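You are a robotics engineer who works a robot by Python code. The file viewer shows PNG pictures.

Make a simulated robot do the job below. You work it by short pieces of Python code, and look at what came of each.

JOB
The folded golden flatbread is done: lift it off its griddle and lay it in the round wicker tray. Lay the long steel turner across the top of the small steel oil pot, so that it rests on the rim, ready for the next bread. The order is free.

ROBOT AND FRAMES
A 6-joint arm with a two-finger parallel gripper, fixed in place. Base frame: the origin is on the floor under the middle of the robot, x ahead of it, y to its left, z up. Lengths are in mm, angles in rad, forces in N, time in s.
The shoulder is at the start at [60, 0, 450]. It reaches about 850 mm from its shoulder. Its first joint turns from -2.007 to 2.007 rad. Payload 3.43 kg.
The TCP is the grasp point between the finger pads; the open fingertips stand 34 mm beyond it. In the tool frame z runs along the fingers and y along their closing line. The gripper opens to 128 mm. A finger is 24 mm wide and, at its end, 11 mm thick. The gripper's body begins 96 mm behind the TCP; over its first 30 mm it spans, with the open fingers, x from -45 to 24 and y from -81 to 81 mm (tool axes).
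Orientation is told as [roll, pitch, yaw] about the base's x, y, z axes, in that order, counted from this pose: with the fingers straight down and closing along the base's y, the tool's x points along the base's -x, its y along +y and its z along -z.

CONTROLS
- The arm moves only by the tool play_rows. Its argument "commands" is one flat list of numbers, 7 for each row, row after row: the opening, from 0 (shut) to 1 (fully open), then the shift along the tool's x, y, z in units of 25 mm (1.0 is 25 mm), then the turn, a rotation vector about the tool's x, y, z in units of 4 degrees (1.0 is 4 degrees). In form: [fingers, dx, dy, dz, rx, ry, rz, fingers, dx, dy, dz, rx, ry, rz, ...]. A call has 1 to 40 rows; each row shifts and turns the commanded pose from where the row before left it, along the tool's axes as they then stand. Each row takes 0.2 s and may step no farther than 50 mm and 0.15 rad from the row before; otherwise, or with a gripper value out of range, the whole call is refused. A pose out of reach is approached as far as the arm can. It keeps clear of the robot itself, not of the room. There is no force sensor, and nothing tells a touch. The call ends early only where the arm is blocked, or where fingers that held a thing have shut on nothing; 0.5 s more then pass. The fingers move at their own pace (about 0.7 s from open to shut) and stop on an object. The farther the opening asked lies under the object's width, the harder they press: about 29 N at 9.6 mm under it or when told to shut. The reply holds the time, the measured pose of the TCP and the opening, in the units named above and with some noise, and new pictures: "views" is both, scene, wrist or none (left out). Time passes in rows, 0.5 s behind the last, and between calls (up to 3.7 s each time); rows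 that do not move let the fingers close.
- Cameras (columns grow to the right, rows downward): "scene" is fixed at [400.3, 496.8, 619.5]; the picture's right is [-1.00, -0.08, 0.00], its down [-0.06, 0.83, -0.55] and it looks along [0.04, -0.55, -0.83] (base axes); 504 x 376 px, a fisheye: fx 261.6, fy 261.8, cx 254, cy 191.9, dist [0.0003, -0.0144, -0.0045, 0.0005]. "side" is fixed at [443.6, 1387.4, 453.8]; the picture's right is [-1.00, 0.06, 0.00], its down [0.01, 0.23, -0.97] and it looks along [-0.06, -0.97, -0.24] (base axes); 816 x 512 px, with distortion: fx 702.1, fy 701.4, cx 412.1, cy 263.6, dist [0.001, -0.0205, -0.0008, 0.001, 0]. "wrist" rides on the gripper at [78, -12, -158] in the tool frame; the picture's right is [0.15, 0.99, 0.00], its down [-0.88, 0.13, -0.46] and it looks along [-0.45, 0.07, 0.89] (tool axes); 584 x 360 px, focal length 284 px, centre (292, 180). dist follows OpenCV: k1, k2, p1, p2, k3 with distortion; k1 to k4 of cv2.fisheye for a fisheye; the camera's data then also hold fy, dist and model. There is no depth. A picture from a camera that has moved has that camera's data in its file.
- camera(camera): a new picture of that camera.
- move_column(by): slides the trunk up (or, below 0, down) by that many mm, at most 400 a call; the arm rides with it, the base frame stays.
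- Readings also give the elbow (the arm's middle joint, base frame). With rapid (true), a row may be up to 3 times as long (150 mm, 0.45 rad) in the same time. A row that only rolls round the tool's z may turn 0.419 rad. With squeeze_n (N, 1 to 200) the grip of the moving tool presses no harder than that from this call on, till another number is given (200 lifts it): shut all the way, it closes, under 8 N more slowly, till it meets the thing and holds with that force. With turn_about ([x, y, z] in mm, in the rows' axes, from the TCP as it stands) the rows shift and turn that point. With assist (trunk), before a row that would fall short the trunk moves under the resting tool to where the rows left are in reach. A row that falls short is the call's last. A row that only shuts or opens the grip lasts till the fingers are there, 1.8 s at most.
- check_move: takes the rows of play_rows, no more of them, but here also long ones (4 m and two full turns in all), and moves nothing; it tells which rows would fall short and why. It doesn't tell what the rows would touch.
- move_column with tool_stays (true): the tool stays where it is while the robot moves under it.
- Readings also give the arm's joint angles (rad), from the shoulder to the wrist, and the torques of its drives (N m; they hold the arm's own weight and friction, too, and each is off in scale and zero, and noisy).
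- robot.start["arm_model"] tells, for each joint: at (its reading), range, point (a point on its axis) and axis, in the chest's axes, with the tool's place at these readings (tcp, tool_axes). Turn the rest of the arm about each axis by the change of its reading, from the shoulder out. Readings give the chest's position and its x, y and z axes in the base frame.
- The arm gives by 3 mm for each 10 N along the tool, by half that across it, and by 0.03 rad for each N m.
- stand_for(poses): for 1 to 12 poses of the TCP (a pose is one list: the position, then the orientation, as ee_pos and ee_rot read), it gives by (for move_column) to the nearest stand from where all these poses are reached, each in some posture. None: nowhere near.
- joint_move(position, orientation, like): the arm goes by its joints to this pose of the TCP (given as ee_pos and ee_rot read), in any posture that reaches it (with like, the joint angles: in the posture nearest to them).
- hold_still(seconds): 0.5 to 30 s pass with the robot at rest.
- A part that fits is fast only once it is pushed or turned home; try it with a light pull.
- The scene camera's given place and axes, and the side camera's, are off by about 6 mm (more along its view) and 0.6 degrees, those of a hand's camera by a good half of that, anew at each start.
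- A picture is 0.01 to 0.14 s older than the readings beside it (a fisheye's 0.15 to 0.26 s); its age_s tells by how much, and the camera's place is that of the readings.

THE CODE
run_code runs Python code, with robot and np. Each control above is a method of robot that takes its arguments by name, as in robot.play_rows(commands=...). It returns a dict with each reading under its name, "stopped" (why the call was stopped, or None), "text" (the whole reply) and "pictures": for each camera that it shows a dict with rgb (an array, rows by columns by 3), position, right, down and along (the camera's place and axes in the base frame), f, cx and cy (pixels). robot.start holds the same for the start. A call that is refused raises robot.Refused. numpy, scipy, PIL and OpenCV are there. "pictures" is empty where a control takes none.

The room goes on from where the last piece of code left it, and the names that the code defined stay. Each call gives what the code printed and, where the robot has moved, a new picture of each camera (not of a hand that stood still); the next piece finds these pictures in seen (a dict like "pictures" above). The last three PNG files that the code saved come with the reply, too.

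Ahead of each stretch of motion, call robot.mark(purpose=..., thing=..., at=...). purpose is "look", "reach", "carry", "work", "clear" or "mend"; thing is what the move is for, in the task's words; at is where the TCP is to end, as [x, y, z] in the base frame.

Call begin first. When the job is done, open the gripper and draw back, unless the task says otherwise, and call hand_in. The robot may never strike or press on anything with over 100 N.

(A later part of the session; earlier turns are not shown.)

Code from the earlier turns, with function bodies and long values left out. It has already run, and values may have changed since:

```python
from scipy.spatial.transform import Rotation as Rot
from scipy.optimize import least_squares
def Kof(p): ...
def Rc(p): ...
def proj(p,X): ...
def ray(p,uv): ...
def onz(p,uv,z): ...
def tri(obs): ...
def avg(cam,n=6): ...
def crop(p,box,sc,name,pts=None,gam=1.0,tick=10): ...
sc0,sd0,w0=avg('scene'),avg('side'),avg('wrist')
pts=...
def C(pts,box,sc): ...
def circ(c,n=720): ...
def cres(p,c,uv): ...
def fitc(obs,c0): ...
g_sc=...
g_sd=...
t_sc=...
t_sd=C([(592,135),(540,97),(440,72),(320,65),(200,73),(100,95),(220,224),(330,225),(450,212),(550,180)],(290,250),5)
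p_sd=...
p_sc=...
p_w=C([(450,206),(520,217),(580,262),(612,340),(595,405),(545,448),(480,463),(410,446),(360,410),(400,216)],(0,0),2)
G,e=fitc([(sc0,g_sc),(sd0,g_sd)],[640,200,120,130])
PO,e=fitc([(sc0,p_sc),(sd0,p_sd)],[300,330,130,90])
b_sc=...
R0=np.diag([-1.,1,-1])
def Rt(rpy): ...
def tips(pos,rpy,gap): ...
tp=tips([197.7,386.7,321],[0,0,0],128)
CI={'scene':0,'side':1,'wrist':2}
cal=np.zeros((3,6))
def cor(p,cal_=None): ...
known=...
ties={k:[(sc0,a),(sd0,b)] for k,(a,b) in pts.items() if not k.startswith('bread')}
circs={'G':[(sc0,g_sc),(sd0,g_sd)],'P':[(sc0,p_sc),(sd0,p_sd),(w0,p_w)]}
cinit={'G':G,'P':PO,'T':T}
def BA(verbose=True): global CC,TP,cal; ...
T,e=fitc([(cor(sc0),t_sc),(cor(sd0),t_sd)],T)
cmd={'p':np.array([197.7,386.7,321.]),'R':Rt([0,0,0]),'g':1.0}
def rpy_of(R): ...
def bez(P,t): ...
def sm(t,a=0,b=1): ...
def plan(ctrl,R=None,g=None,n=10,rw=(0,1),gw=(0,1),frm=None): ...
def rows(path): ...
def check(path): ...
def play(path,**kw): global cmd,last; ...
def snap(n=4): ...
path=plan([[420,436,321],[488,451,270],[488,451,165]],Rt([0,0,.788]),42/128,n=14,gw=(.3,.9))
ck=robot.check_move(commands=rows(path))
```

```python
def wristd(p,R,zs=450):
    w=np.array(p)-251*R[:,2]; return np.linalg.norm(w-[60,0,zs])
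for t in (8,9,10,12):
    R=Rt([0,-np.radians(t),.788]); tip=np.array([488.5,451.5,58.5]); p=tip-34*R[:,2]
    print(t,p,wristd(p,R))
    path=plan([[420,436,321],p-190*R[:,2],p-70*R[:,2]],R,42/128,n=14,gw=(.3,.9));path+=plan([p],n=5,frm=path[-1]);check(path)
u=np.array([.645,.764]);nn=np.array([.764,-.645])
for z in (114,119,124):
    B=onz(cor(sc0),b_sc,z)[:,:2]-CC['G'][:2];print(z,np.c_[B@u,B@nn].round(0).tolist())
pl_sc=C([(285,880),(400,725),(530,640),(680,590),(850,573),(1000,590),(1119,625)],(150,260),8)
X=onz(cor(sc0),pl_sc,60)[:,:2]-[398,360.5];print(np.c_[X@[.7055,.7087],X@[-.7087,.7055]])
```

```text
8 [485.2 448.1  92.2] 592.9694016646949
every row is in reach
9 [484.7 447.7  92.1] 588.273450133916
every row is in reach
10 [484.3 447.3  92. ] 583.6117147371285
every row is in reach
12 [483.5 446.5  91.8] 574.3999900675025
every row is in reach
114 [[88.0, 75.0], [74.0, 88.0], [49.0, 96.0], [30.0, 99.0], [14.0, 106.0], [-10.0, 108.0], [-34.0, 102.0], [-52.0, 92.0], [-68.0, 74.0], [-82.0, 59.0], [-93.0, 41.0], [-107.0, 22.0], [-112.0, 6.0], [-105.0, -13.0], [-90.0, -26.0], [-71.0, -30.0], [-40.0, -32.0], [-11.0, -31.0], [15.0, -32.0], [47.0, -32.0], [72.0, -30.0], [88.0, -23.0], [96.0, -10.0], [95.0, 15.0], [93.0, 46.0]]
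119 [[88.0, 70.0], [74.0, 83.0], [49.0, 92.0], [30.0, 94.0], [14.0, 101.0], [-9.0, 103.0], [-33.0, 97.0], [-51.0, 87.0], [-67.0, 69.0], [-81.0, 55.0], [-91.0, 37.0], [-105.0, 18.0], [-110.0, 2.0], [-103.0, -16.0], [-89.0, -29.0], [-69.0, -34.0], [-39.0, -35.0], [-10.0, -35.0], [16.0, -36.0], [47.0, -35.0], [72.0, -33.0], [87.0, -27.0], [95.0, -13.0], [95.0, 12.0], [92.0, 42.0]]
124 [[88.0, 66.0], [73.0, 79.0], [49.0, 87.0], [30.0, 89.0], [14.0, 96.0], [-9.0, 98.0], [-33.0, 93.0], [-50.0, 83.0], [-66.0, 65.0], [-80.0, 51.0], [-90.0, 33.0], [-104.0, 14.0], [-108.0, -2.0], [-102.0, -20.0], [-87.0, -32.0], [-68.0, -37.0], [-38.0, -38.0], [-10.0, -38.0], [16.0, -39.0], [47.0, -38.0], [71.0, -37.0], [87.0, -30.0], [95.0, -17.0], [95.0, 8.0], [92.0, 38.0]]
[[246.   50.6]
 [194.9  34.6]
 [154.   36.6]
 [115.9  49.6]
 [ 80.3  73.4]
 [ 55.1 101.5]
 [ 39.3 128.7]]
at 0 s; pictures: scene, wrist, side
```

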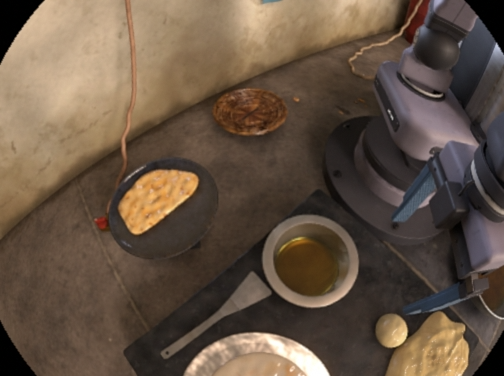

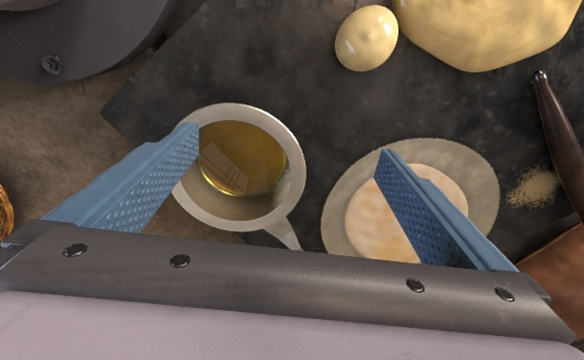

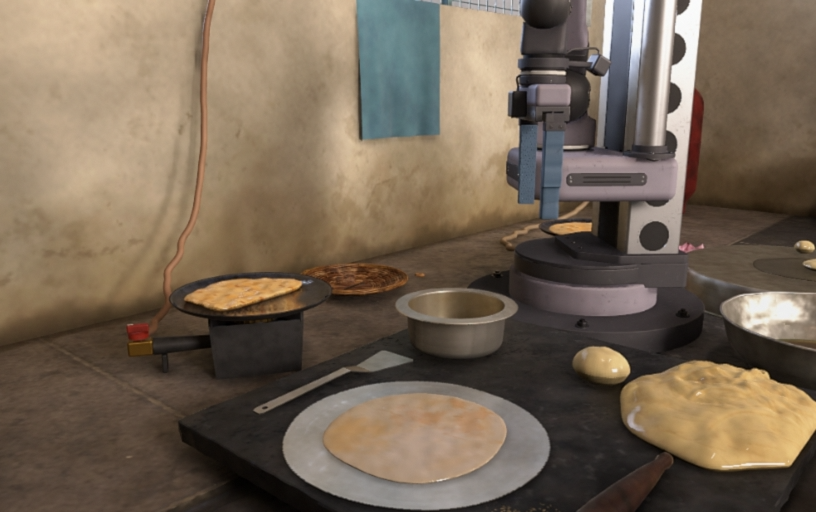

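```python
Rg=Rt([0,-np.radians(9),.788]); pg=np.array([488.5,451.5,58.5])-34*Rg[:,2]
path=plan([[400,430,321],pg-180*Rg[:,2],pg-45*Rg[:,2]],Rg,40/128,n=15,gw=(.3,.9))
robot.mark(purpose='reach',thing='long steel turner',at=pg.tolist())
play(path)
sc1,sd1,w1=snap();r1=last
tp1=tips(r1['ee_pos'],r1['ee_rot'],r1['finger_gap'])
TT=np.array([TP[k] for k in ['hole','tipA','tipB','bendA','bendB','neckA','neckB','endA','endB']])
crop(sc1,(150,260,290,370),8,'a.png',proj(cor(sc1),np.r_[tp1,TT]),gam=.8)
crop(sd1,(290,300,420,400),9,'b.png',proj(cor(sd1),np.r_[tp1,TT]),gam=.8)
crop(w1,(0,0,584,360),2,'c.png',proj(cor(w1),np.r_[tp1,TT]),gam=.8,tick=20)
```

```text
clock: 3.4
ee_pos: [480.6, 444.0, 137.5]
ee_rot: [-0.004, -0.154, 0.784]
finger_gap: 39.8
joint angles: [-0.815, 1.258, 0.0, 0.841, -0.01, 0.888, 0.037]
joint torques: [0.07, -18.48, 0.46, -5.08, -0.14, -0.28, -0.02]
elbow: [262.5, 214.4, 505.4]
joints allow a turn about the tool's z of: [2.967, -2.967]
trunk travel left (down, up): [-130.0, 860.0]
chest position: [-0.8, -0.8, 450.0]
chest axes: [[1.0, 0.0, 0.0], [0.0, 1.0, 0.0], [0.0, 0.0, 1.0]]
stopped None cmd [479.8 442.7 136.5] [0.0, -0.157, 0.788]
at 3 s; pictures: scene, wrist, side, a.png, b.png, c.png
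```

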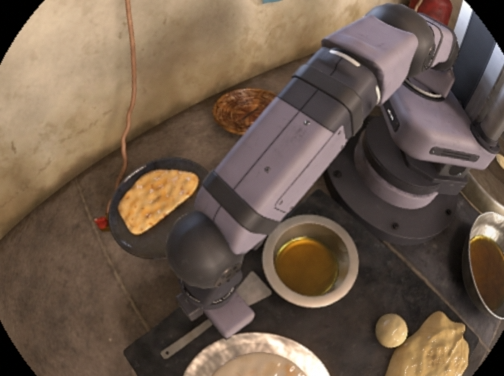

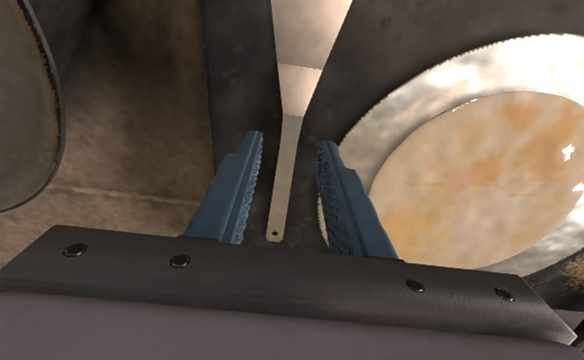

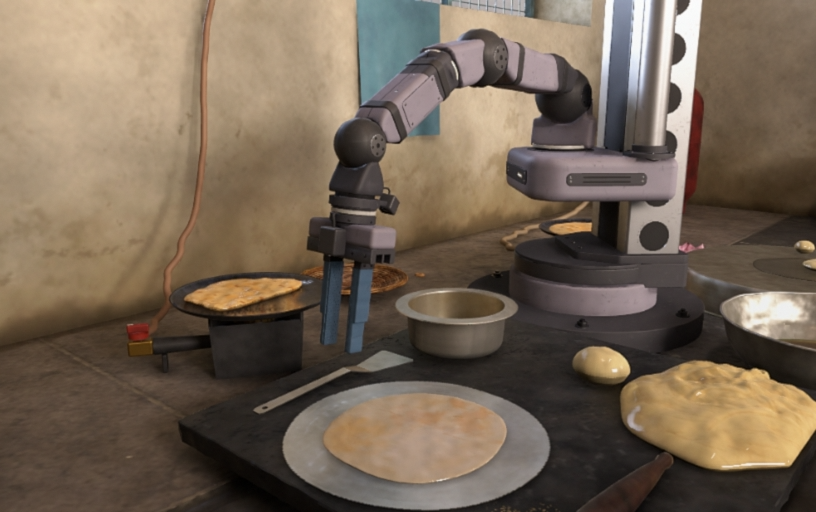

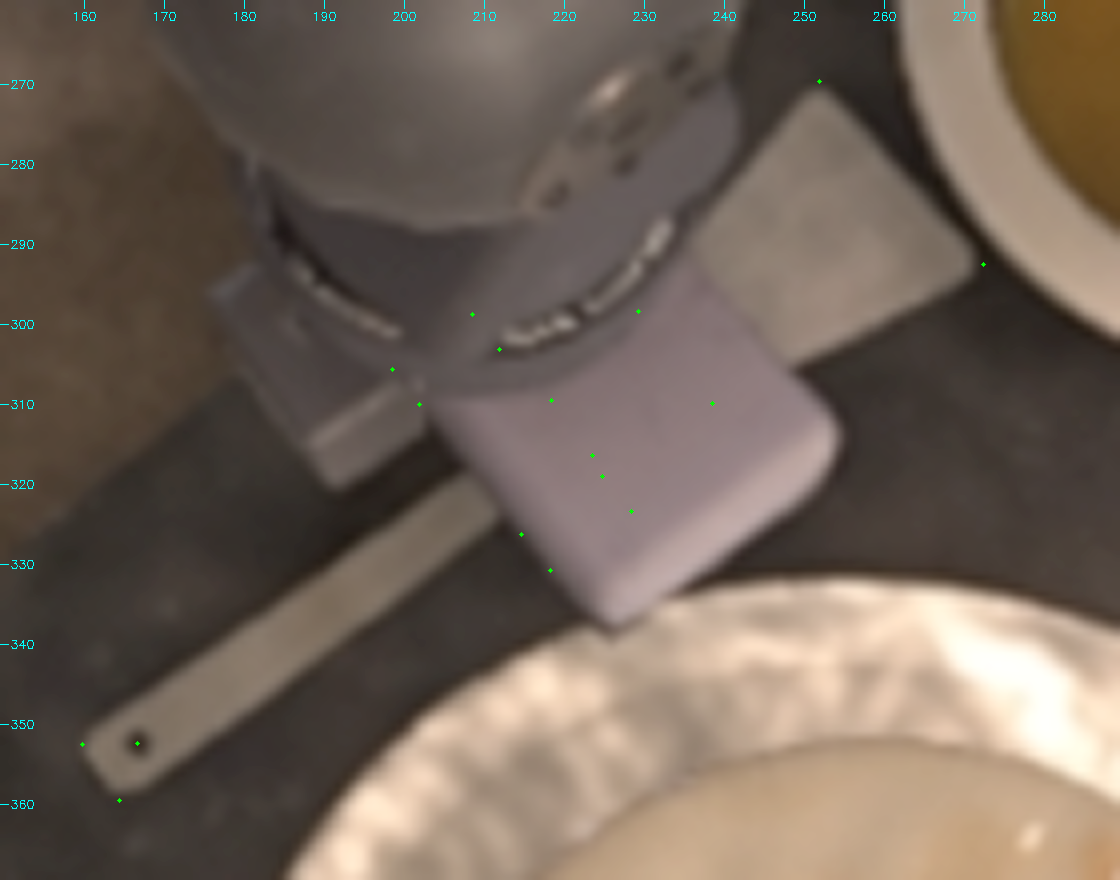

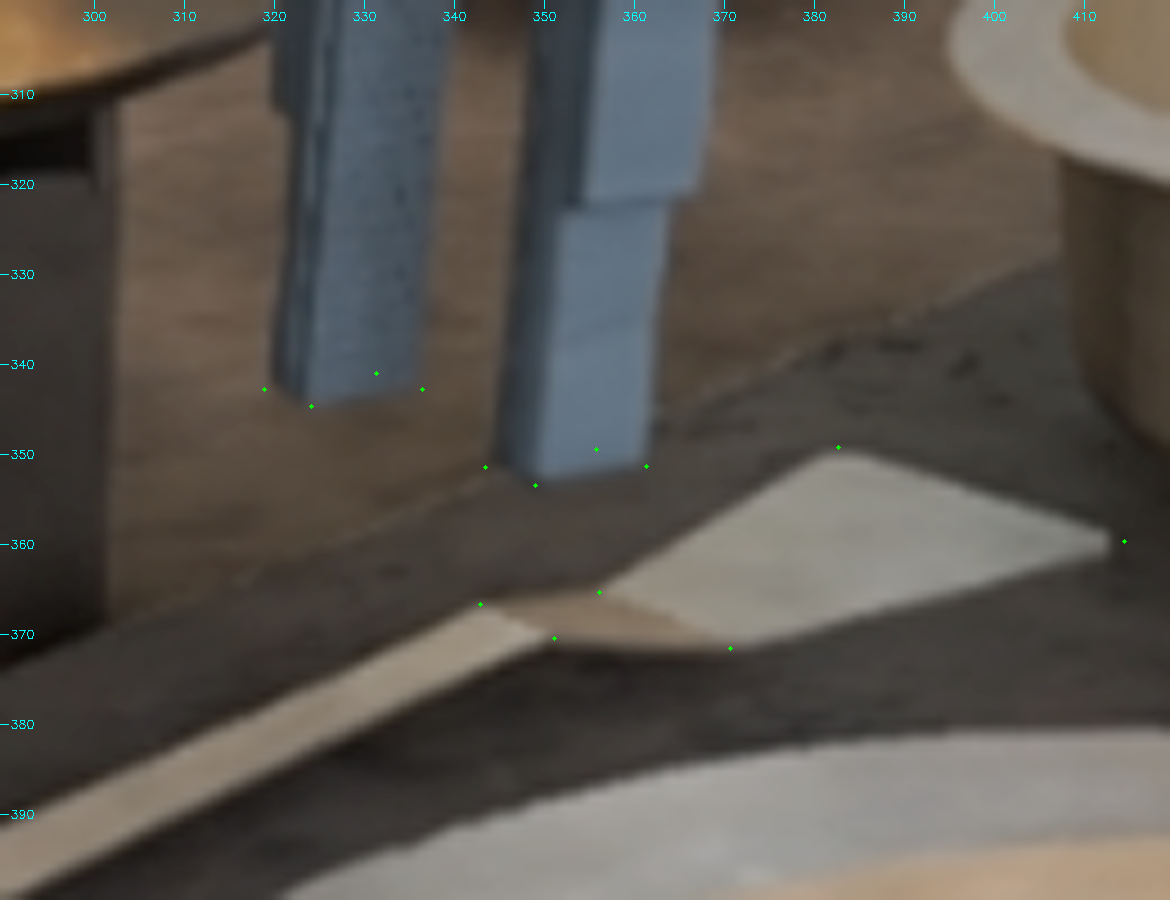

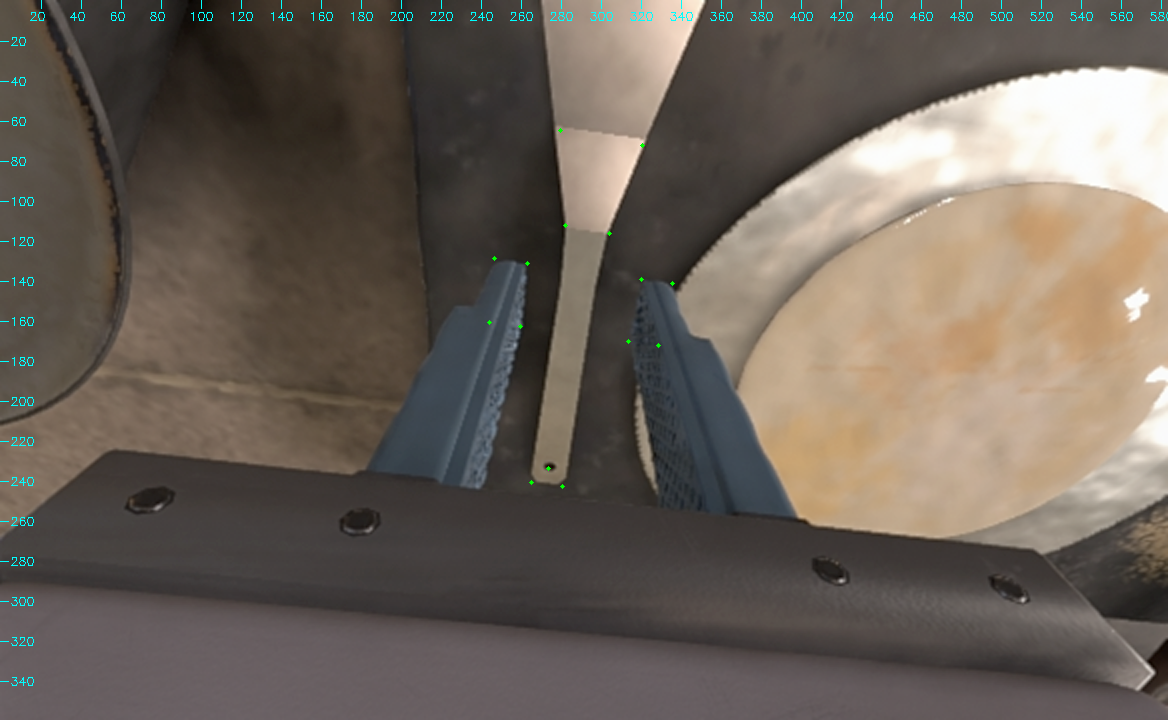

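```python
for k,uv in {'hole':(549.5,466.5),'bendA':(555,127),'bendB':(645,139),'neckA':(566,228),'neckB':(608,233.5),'endA':(530.5,480),'endB':(565,485)}.items():
    ties[k].append((w1,C([uv],(0,0),2)[0]))
known+= [(sd1,tp1[0],C([(311,404)],(290,300),9)[0]),(sd1,tp1[1],C([(420,388)],(290,300),9)[0]),(sd1,tp1[6],C([(536,482)],(290,300),9)[0]),(sd1,tp1[7],C([(648,465)],(290,300),9)[0])]
circs['G'].append((w1,C([(58,0),(95,80),(122,165),(131,250),(120,325),(85,380),(40,412),(3,423)],(0,0),2)))
BA()
```

```text
[[ 1.4   5.84 11.9   0.21  0.61  0.06]
 [-1.22  0.19  1.56  0.11 -0.14  0.15]
 [ 2.45  2.62  4.83  0.14 -0.08 -0.25]] rms 0.517448016432567
hole [578.8 541.5  58.1] [0.8 1.  0.9] [[0.0, -0.2], [0.1, 0.1], [-0.1, 0.3]]
tipA [421.6 336.8  57.2] [0.9 1.7 1.4] [[0.2, 0.0], [-0.1, -0.0]]
tipB [374.4 384.1  57. ] [0.8 1.6 1.3] [[0.1, 0.0], [-0.1, 0.0]]
bendA [463.2 403.1  57.5] [0.7 0.8 1. ] [[-0.3, -0.8], [-0.2, 0.0], [0.7, -0.0]]
bendB [440.1 426.7  56.5] [0.9 0.9 1.1] [[0.4, -0.3], [1.0, 0.1], [-0.8, 0.8]]
neckA [481.3 433.1  68.1] [0.6 0.8 1. ] [[-0.1, 0.2], [-0.2, -0.1], [0.1, -0.3]]
neckB [469.5 445.3  67. ] [0.6 0.8 0.9] [[-0.4, -0.1], [-0.1, -0.0], [0.4, -0.2]]
endA [594.7 544.9  56.9] [0.9 1.1 0.9] [[0.4, -0.4], [-0.3, -0.0], [0.6, 0.1]]
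endB [582.1 559.   57.1] [0.8 1.1 0.9] [[0.1, 0.1], [0.2, 0.1], [-0.5, 0.3]]
boardcorner [681.4 566.8  54.1] [1.1 1.7 1.3] [[-0.5, -0.0], [0.2, 0.1]]
crumb [ 311.9 -334.7    3.9] [ 2.3 10.8  4.6] [[0.0, 0.0], [-0.0, 0.0]]
corner2 [268.5 110.6  53.9] [1.5 3.2 4.4] [[0.0, 0.0], [-0.0, 0.0]]
{'G': array([639.7, 224.8, 122.2, 135. ]), 'P': array([304. , 325. , 125.9,  96.9])}
[[-0.0, 0.4], [0.3, 0.2], [0.2, -0.4], [0.0, 0.0], [-0.0, -0.1], [0.6, -0.3], [-0.7, 0.2], [-0.0, 0.2], [0.2, 0.6], [0.7, -0.2], [-0.2, 0.1], [-0.4, -0.4], [-0.0, -0.0], [0.3, -0.1], [-0.2, 0.1], [-0.2, -0.1]]
at 3 s; pictures: none, as the robot has not moved
```

```python
pg=np.array([487.9,450.6,57.2])-34*Rg[:,2]
path=plan([pg],g=32/128,n=6)
path+=[dict(path[-1]),dict(path[-1],g=0.)]
robot.mark(purpose='reach',thing='long steel turner',at=pg.tolist())
play(path)
sc2,sd2,w2=snap();r2=last
tp2=tips(r2['ee_pos'],r2['ee_rot'],r2['finger_gap'])
crop(sd2,(245,320,425,425),7,'b.png',proj(cor(sd2),TT),gam=.8)
crop(w2,(150,0,450,260),4,'c.png',proj(cor(w2),TT),gam=.8,tick=20)
```

```text
clock: 5.9
ee_pos: [484.0, 447.0, 91.9]
ee_rot: [0.001, -0.156, 0.791]
finger_gap: 15.4
joint angles: [-0.813, 1.412, 0.0, 0.691, -0.005, 0.883, 0.026]
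joint torques: [-0.12, -16.05, 0.24, -4.13, -0.11, -0.1, -0.05]
elbow: [264.4, 216.9, 459.6]
joints allow a turn about the tool's z of: [2.967, -2.967]
trunk travel left (down, up): [-130.0, 860.0]
chest position: [-0.9, -0.9, 450.0]
chest axes: [[1.0, 0.0, 0.0003], [0.0, 1.0, 0.0003], [-0.0003, -0.0003, 1.0]]
stopped None cmd [484.1 446.8  90.8] [0.0, -0.157, 0.788]
at 6 s; pictures: scene, wrist, side, b.png, c.png
```

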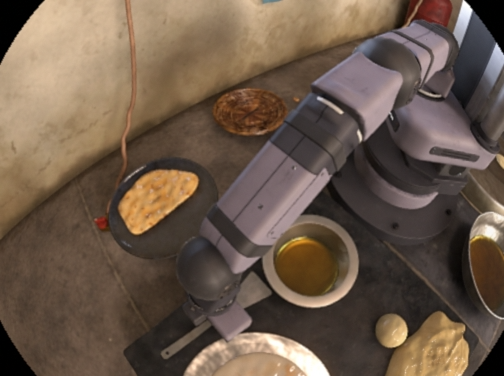

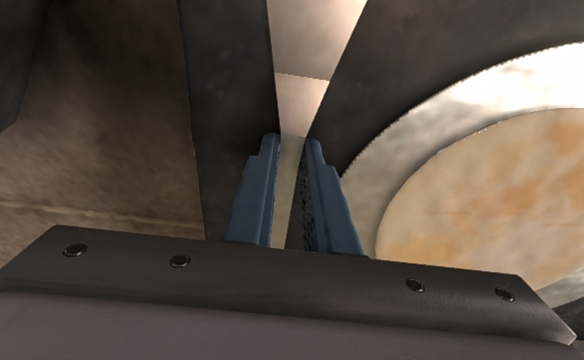

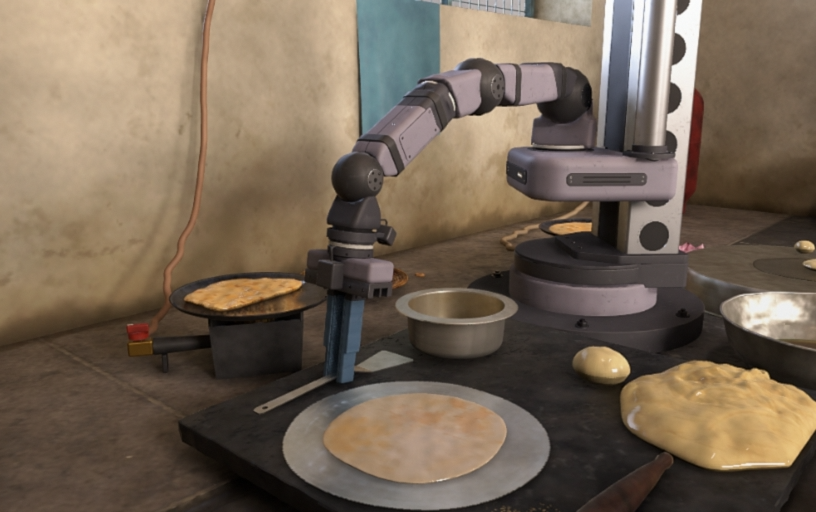

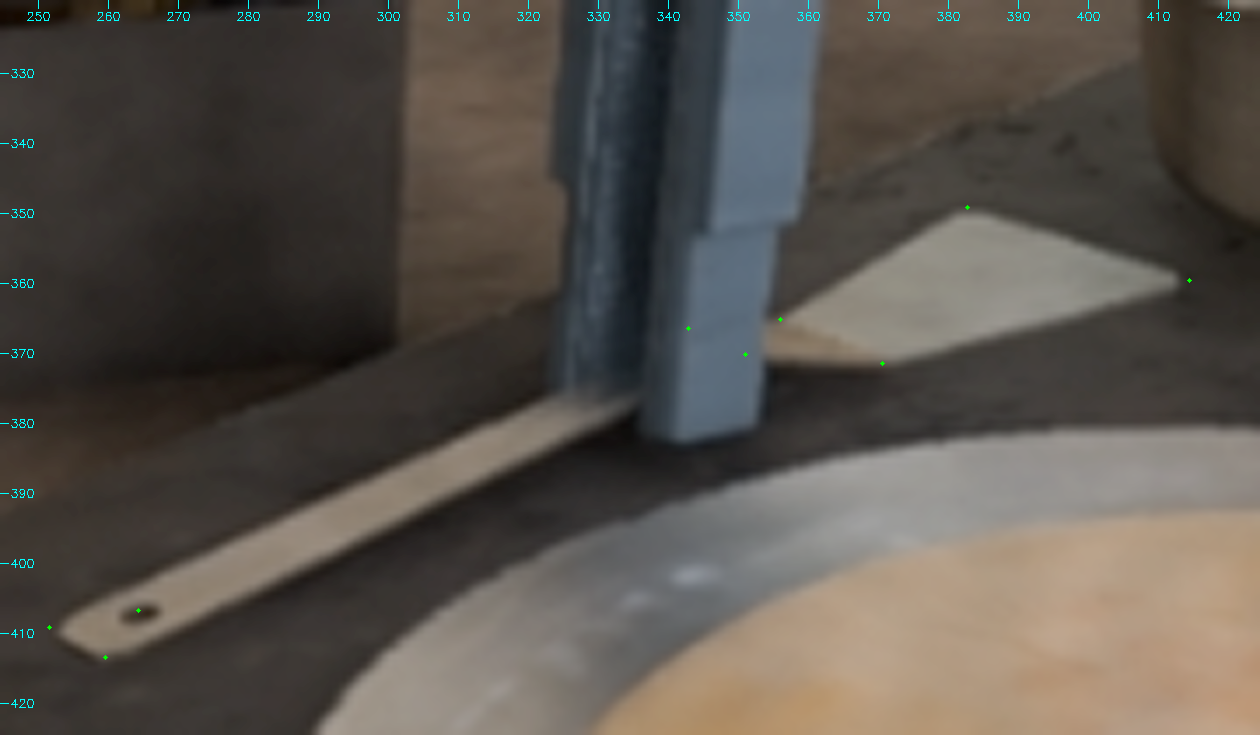

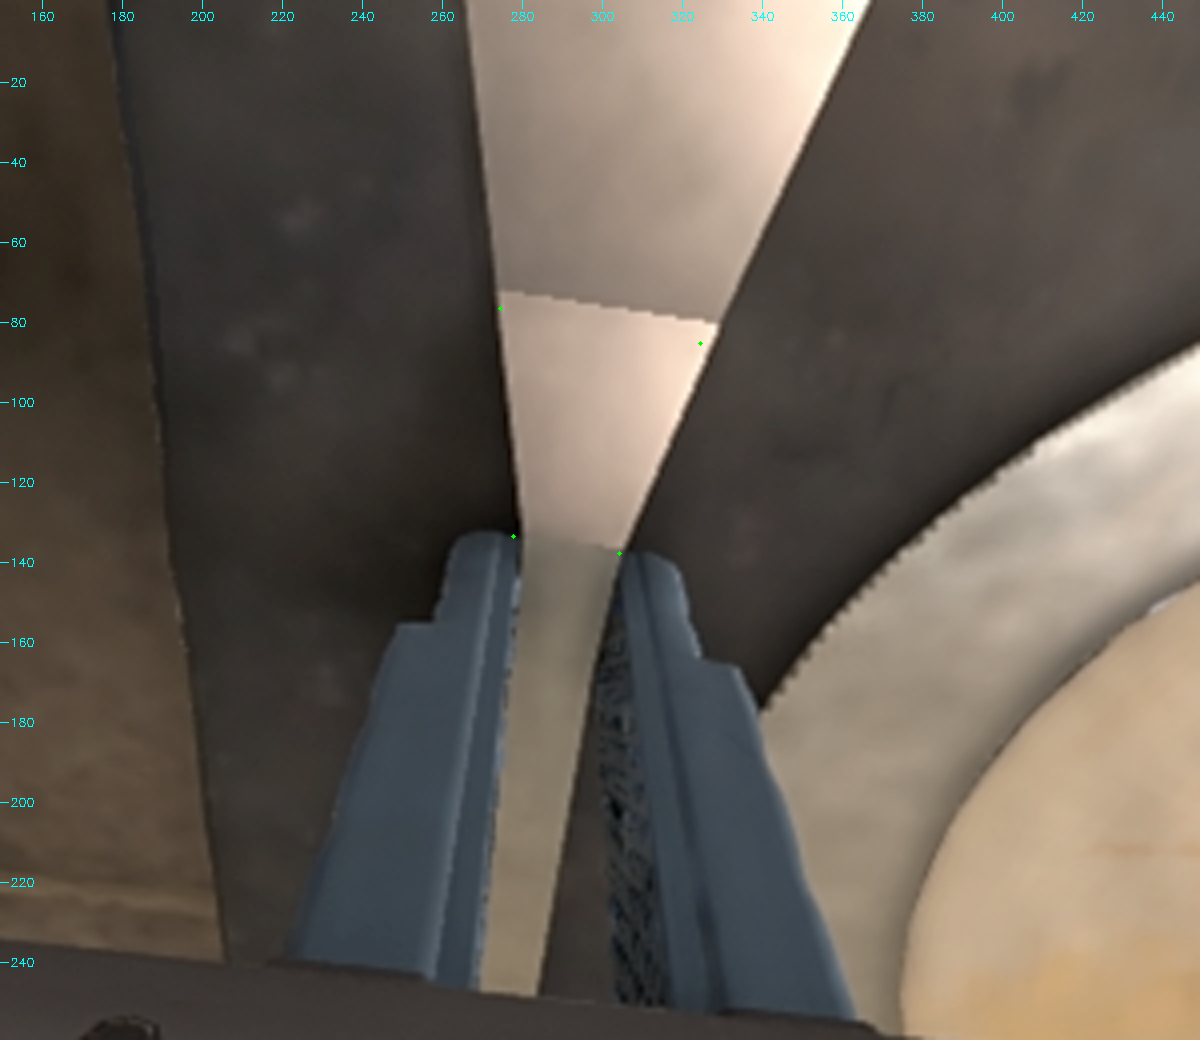

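```python
from scipy.interpolate import CubicSpline
def spl(wps,n,frm=None):
    c=frm or cmd; W=[c]
    for w in wps:
        d=dict(W[-1]);d.update(w);d['p']=np.array(d['p'],float);W.append(d)
    Y=np.array([np.r_[w['p'],250*Rot.from_matrix(c['R'].T@w['R']).as_rotvec()] for w in W])
    k=np.r_[0,np.cumsum(np.linalg.norm(np.diff(Y,axis=0),axis=1)**.8)];k/=k[-1]
    cs=CubicSpline(k,Y,bc_type='natural');out=[]
    for i in range(1,n+1):
        t=sm(i/n);y=cs(t)
        out.append({'p':y[:3],'R':c['R']@Rot.from_rotvec(y[3:]/250).as_matrix(),'g':float(np.interp(t,k,[w['g'] for w in W]))})
    return out
ol=[TP[k] for k in ['tipA','tipB','bendB','neckB','endB','endA','neckA','bendA','tipA']]
ol=np.concatenate([np.linspace(a,b,30) for a,b in zip(ol[:-1],ol[1:])])-[0,0,2]
olt=(ol-cmd['p'])@cmd['R']; TTt=(np.array([TP[k] for k in ['hole','tipA','tipB','bendA','bendB','neckA','neckB','endA','endB']])-np.array(r2['ee_pos']))@Rt(r2['ee_rot'])
PO=CC['P']
def atip(tip,pitch,yaw=.788,roll=0,**k):
    R=Rt([roll,-np.radians(pitch),yaw]);return dict(p=np.array(tip)-34*R[:,2],R=R,**k)
wps=[atip([500,462,100],11),atip([497,460,152],11),atip([430,412,182],10),atip([335,347,172],8.6),atip([304,325,143],8.4)]
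for n in (20,):
    path=spl(wps,n)
    for q in path:
        X=q['p']+olt@q['R'].T; r=np.hypot(X[:,0]-PO[0],X[:,1]-PO[1])
        print(q['p'],round(np.hypot(np.maximum(r-PO[3],0),np.maximum(X[:,2]-PO[2],0)).min(),1),round(X[:,2].min(),1),round(wristd(q['p'],q['R'])))
check(path)
```

```text
[484.8 447.4  92.8] 0.0 56.4 587
[486.6 449.2  98.5] 0.0 61.7 587
[489.4 451.8 107.7] 2.9 69.8 588
[492.8 455.  120.3] 7.9 81.2 588
[496.  457.9 136.9] 12.5 96.8 588
[497.6 459.3 157.4] 14.8 116.9 587
[495.  457.3 178.6] 17.0 138.4 583
[484.7 449.8 195.8] 30.2 156.1 572
[466.4 436.5 206.8] 41.9 167.8 550
[442.6 419.5 213.1] 48.8 174.7 523
[416.7 401.5 216.5] 53.0 178.9 494
[391.6 384.3 218. ] 55.3 181.2 467
[368.7 368.7 217. ] 54.8 180.7 442
[348.9 355.4 213.2] 51.1 176.8 420
[333.1 344.5 206.6] 44.7 169.7 402
[321.1 336.2 198.1] 36.3 160.9 389
[312.2 329.9 189.7] 27.9 152.3 379
[305.8 325.3 182.7] 21.0 145.3 372
[301.9 322.5 178.2] 16.5 140.8 368
[300.5 321.5 176.6] 14.9 139.2 366
every row is in reach
at 6 s; pictures: scene, wrist, side
```

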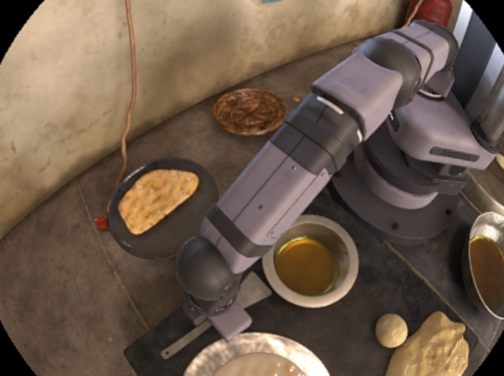

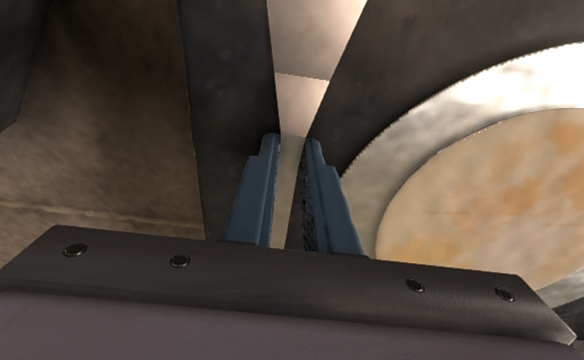

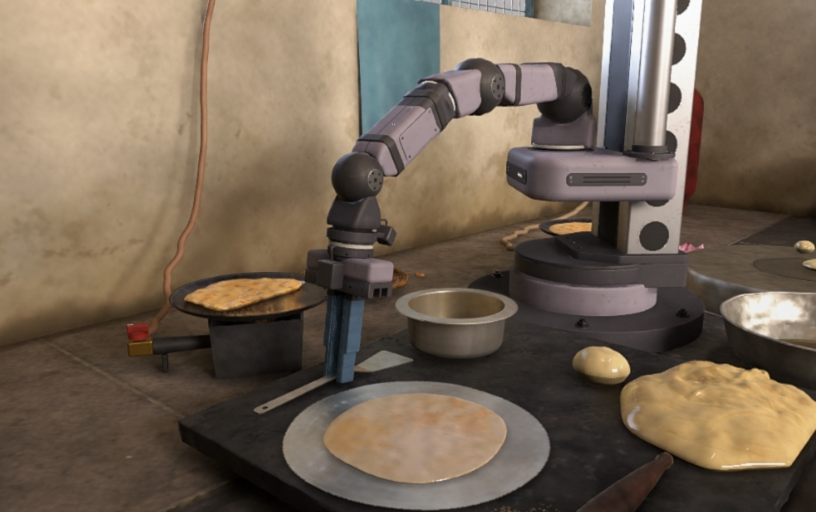

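```python
robot.mark(purpose='carry',thing='long steel turner',at=[300.5,321.5,161])
play(path)
sc3,sd3,w3=snap();r3=last
X=np.array(r3['ee_pos'])+TTt@Rt(r3['ee_rot']).T;print(X)
X=np.r_[X,circ(PO,36)]
crop(sc3,(220,190,390,340),6,'a.png',proj(cor(sc3),X),gam=.8)
crop(sd3,(360,250,550,370),6,'b.png',proj(cor(sd3),X),gam=.8)
crop(w3,(0,0,584,360),2,'c.png',proj(cor(w3),X),gam=.8,tick=20)
```

```text
clock: 10.2
ee_pos: [301.4, 322.2, 175.6]
ee_rot: [0.001, -0.148, 0.792]
finger_gap: 15.4
joint angles: [-0.942, 0.592, 0.0, 2.072, -0.066, 0.333, 0.213]
joint torques: [-0.09, -11.77, 0.34, -3.02, -0.1, -0.2, -0.08]
elbow: [174.2, 157.8, 677.2]
joints allow a turn about the tool's z of: [2.793, -3.142]
trunk travel left (down, up): [-130.0, 860.0]
chest position: [-0.8, -0.8, 450.0]
chest axes: [[1.0, 0.0, 0.0], [0.0, 1.0, 0.0], [0.0, 0.0, 1.0]]
stopped None cmd [300.5 321.5 176.6] [0.0, -0.147, 0.788]
[[395.9 416.6 140.7]
 [238.9 211.7 141.8]
 [191.6 259.  141.7]
 [280.4 278.1 141.5]
 [257.3 301.6 140.6]
 [298.6 308.2 151.9]
 [286.8 320.4 150.8]
 [411.8 420.  139.4]
 [399.2 434.1 139.6]]
at 10 s; pictures: scene, wrist, side, a.png, b.png, c.png
```

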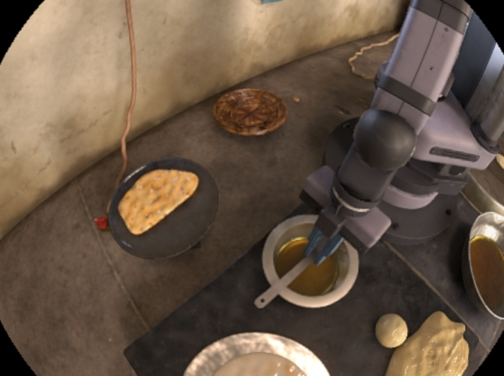

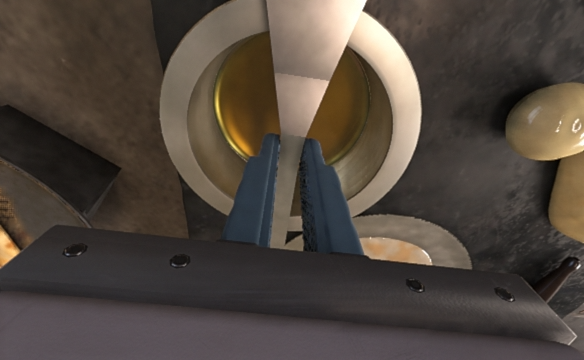

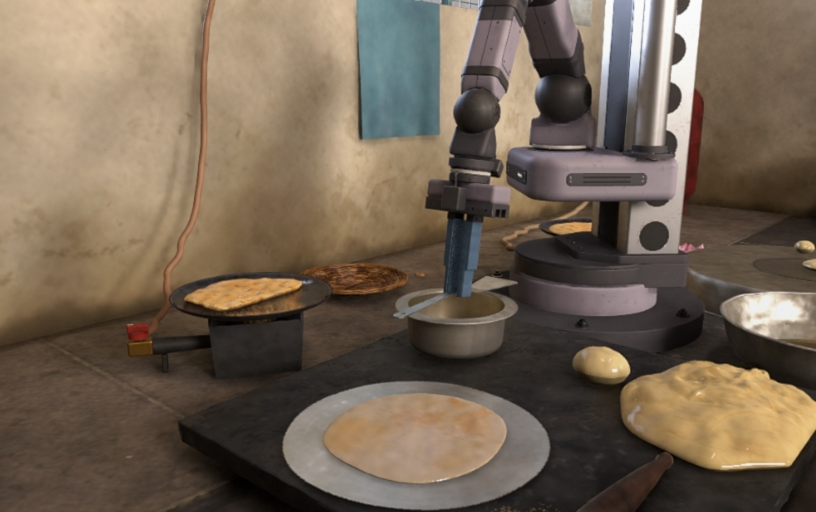

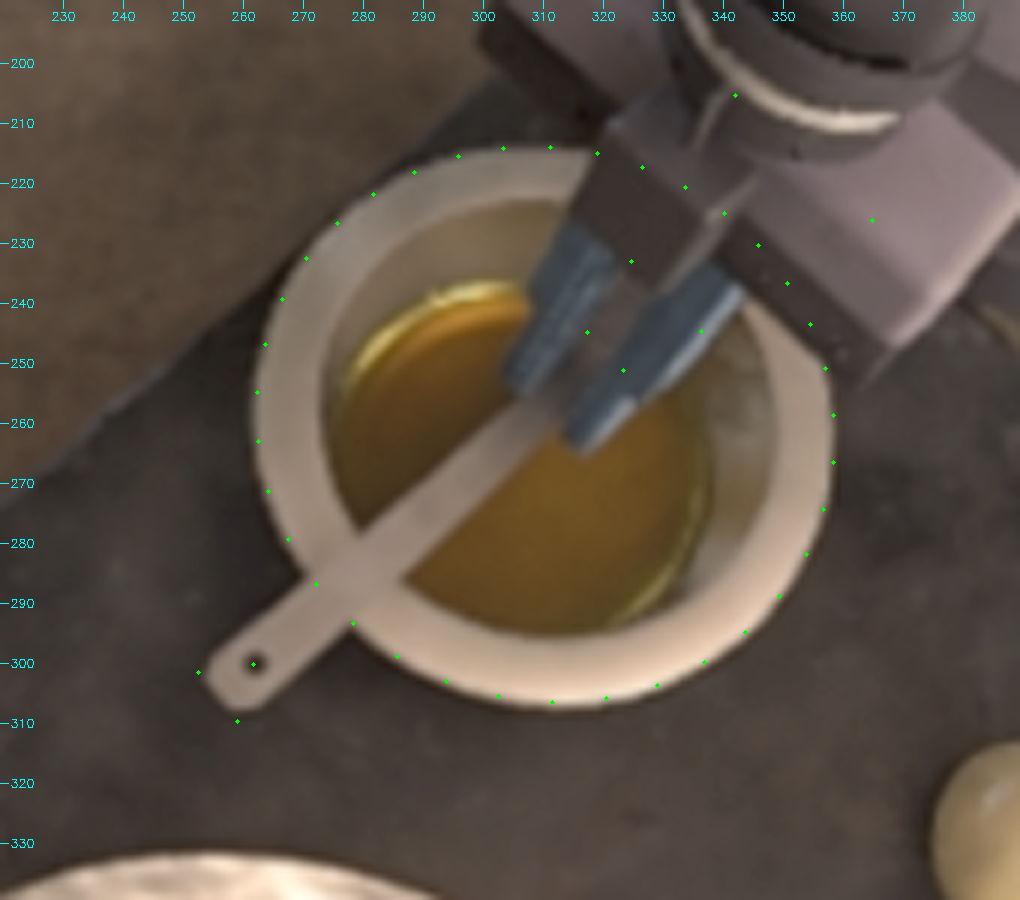

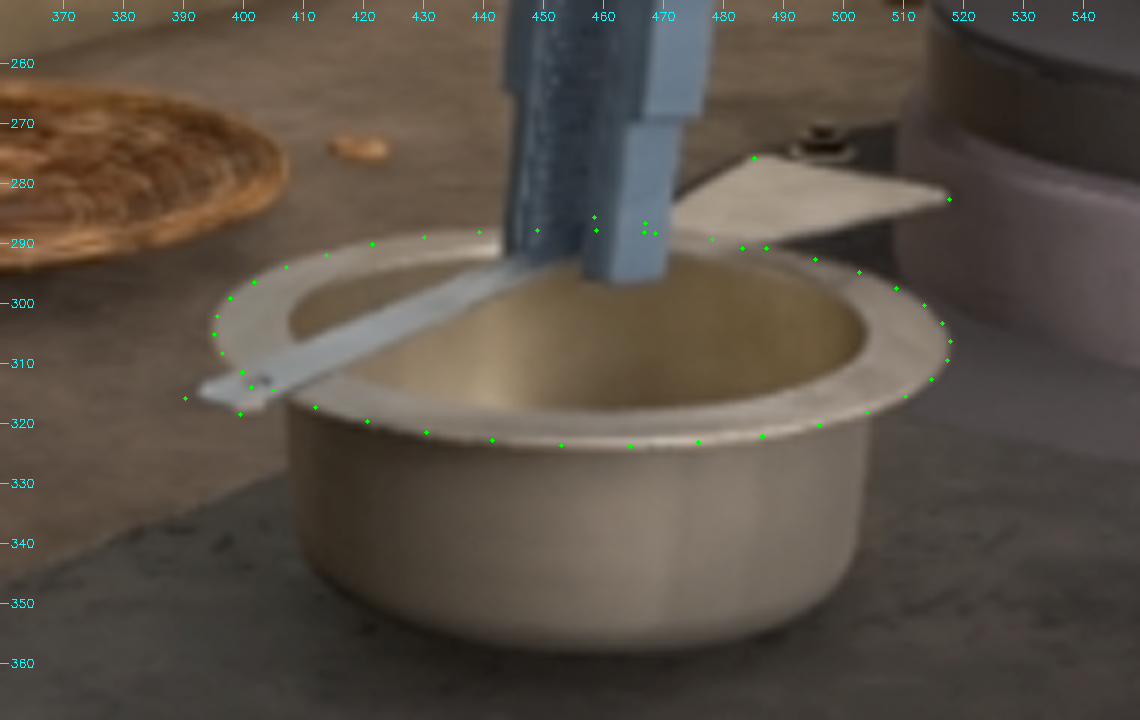

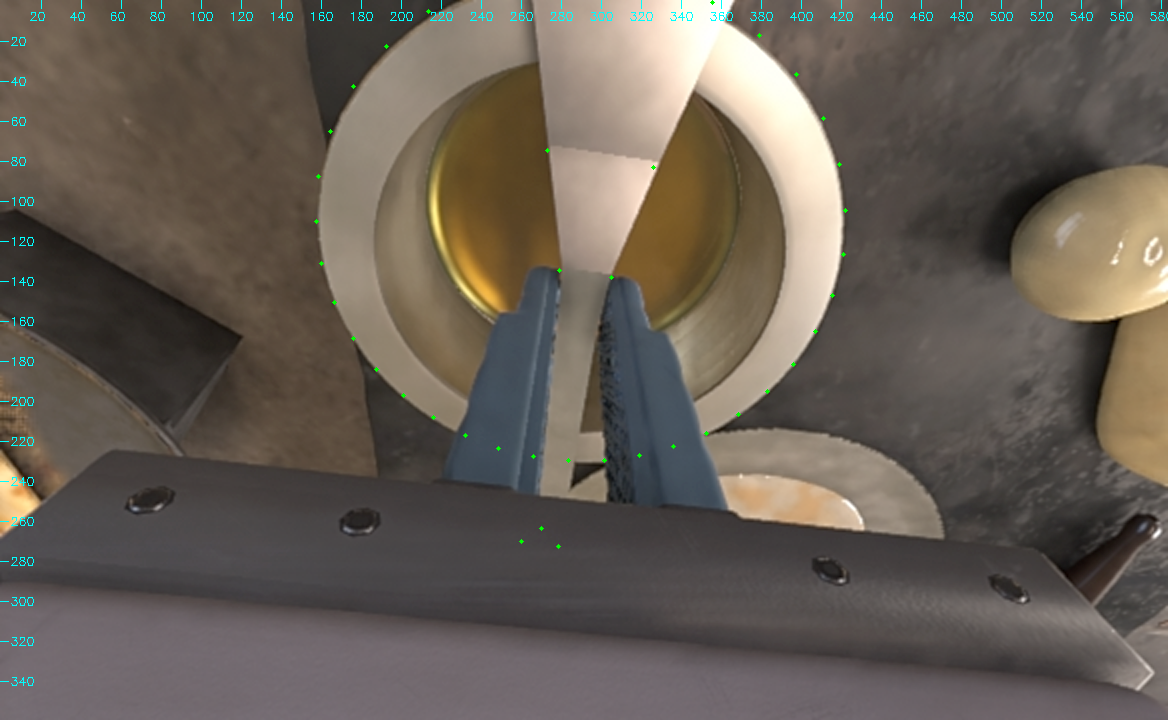

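```python
path=plan([cmd['p']+[-.5,-.3,-14.0]],n=4)
robot.mark(purpose='carry',thing='long steel turner',at=path[-1]['p'].tolist())
play(path)
sc4,sd4,w4=snap(3)
crop(sd4,(360,250,550,370),6,'b.png',gam=.8)
```

```text
clock: 11.3
ee_pos: [300.0, 320.8, 163.1]
ee_rot: [0.0, -0.144, 0.791]
finger_gap: 15.4
joint angles: [-0.942, 0.628, 0.0, 2.066, -0.073, 0.305, 0.222]
joint torques: [-0.37, -11.91, 0.21, -2.32, -0.19, -0.28, -0.04]
elbow: [179.3, 161.3, 670.5]
joints allow a turn about the tool's z of: [2.793, -3.142]
trunk travel left (down, up): [-130.0, 860.0]
chest position: [-0.8, -0.8, 450.0]
chest axes: [[1.0, 0.0, 0.0], [0.0, 1.0, 0.0], [0.0, 0.0, 1.0]]
stopped None cmd [300.  321.2 162.6] [0.0, -0.147, 0.788]
at 11 s; pictures: scene, wrist, side, b.png
```

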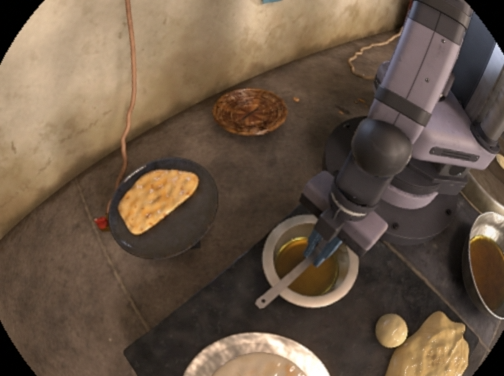

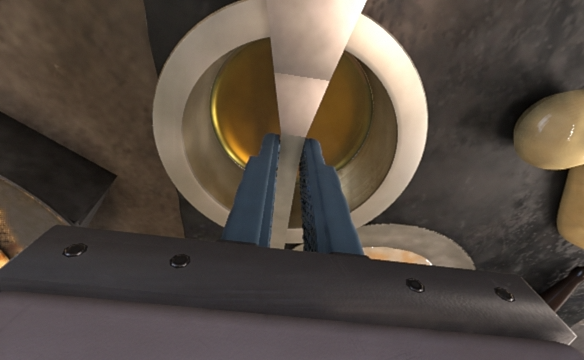

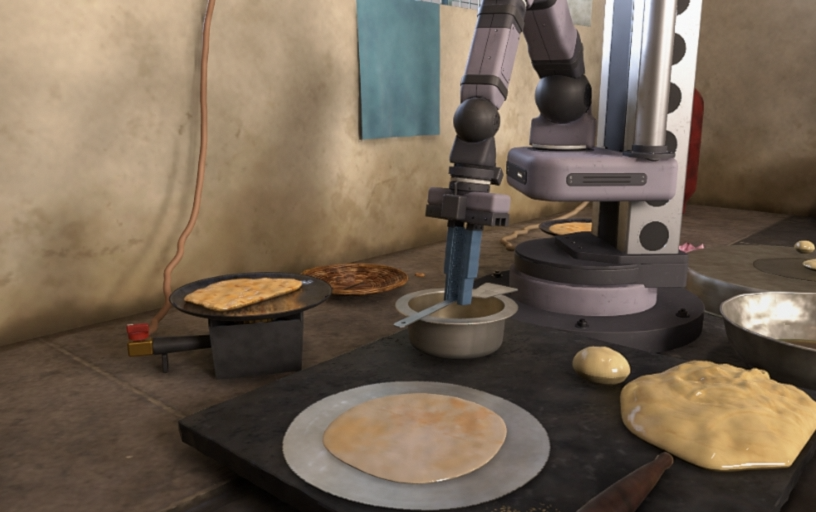

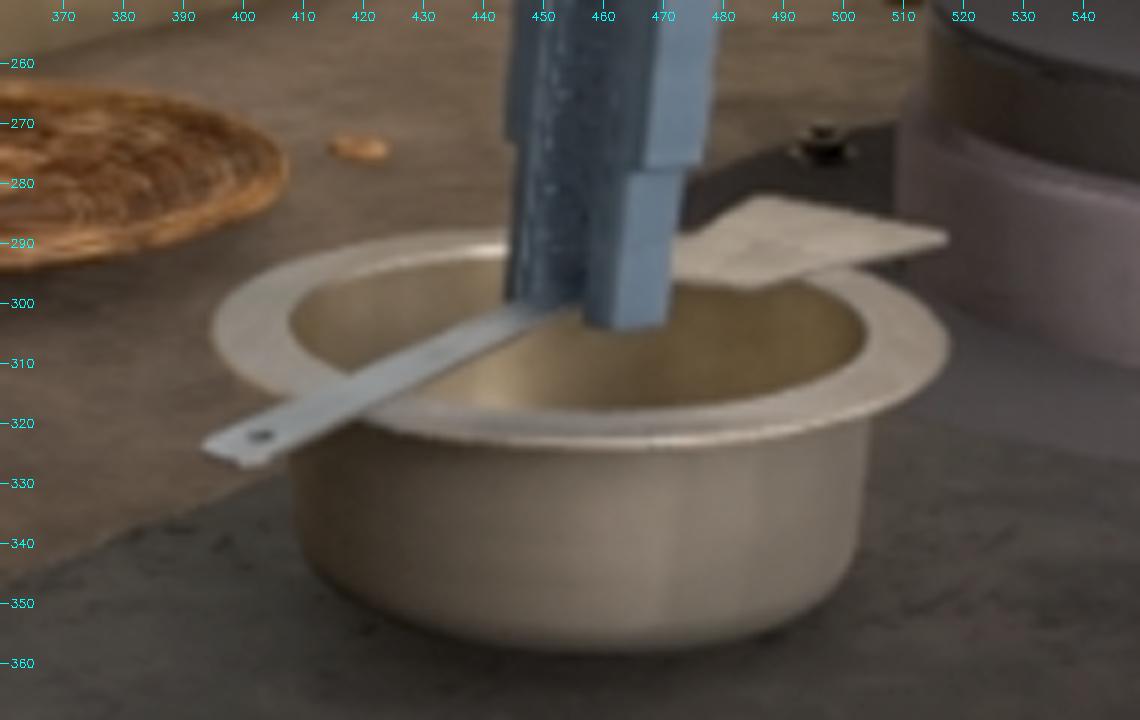

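```python
p0=cmd['p'].copy()
path1=[dict(cmd,p=p0+[0,0,-1],g=22/128),dict(cmd,p=p0+[0,0,-1],g=40/128)]
full=spl([atip([312,322,175],8.5,g=60/128),atip([400,290,215],10,g=90/128),atip([570,215,215],13,.85,g=1.),atip([644,182,190],14,.87)],16,frm=path1[-1])
check(path1+full)
print([np.round(q['p']).tolist() for q in full])
robot.mark(purpose='clear',thing='long steel turner',at=full[3]['p'].tolist())
play(path1+full[:4])
robot.mark(purpose='reach',thing='folded golden flatbread',at=full[-1]['p'].tolist())
play(full[4:])
sc5,sd5,w5=snap();r5=last
tp5=tips(r5['ee_pos'],r5['ee_rot'],r5['finger_gap'])
X=np.r_[tp5,circ(CC['G'],36)]
crop(sc5,(90,125,230,270),7,'a.png',proj(cor(sc5),X),gam=.8)
crop(sd5,(160,225,340,335),7,'b.png',proj(cor(sd5),X),gam=.8)
crop(w5,(90,0,490,270),3,'c.png',proj(cor(w5),X),gam=.9,tick=20)
```

```text
every row is in reach
[[300.0, 321.0, 166.0], [301.0, 321.0, 178.0], [303.0, 320.0, 195.0], [312.0, 317.0, 214.0], [334.0, 310.0, 231.0], [367.0, 297.0, 242.0], [407.0, 281.0, 250.0], [448.0, 264.0, 255.0], [488.0, 245.0, 256.0], [526.0, 228.0, 254.0], [558.0, 212.0, 250.0], [586.0, 200.0, 242.0], [608.0, 190.0, 235.0], [624.0, 182.0, 229.0], [635.0, 177.0, 224.0], [639.0, 176.0, 223.0]]
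clock: 13.0
ee_pos: [310.7, 316.2, 214.0]
ee_rot: [0.002, -0.145, 0.793]
finger_gap: 62.4
joint angles: [-0.909, 0.494, 0.0, 2.063, -0.04, 0.442, 0.154]
joint torques: [-0.08, -11.54, 0.11, -3.9, -0.19, -0.11, -0.04]
elbow: [166.2, 134.5, 698.7]
joints allow a turn about the tool's z of: [2.793, -3.142]
trunk travel left (down, up): [-130.0, 860.0]
chest position: [-0.8, -0.8, 450.0]
chest axes: [[1.0, 0.0, 0.0], [0.0, 1.0, 0.0], [0.0, 0.0, 1.0]]
stopped None cmd [312.4 317.1 214.3] [-0.0, -0.149, 0.788]
clock: 15.8
ee_pos: [640.0, 175.7, 223.7]
ee_rot: [-0.004, -0.24, 0.864]
finger_gap: 126.4
joint angles: [-0.237, 1.016, 0.0, 1.038, 0.178, 0.895, -0.726]
joint torques: [-0.32, -17.15, 0.4, -5.84, -0.02, -0.21, -0.01]
elbow: [324.7, 63.4, 574.1]
joints allow a turn about the tool's z of: [3.665, -2.269]
trunk travel left (down, up): [-130.0, 860.0]
chest position: [-0.8, -0.8, 450.0]
chest axes: [[1.0, 0.0, 0.0], [0.0, 1.0, 0.0], [0.0, 0.0, 1.0]]
stopped None cmd [638.7 175.7 223. ] [0.0, -0.244, 0.87]
at 16 s; pictures: scene, wrist, side, a.png, b.png, c.png
```

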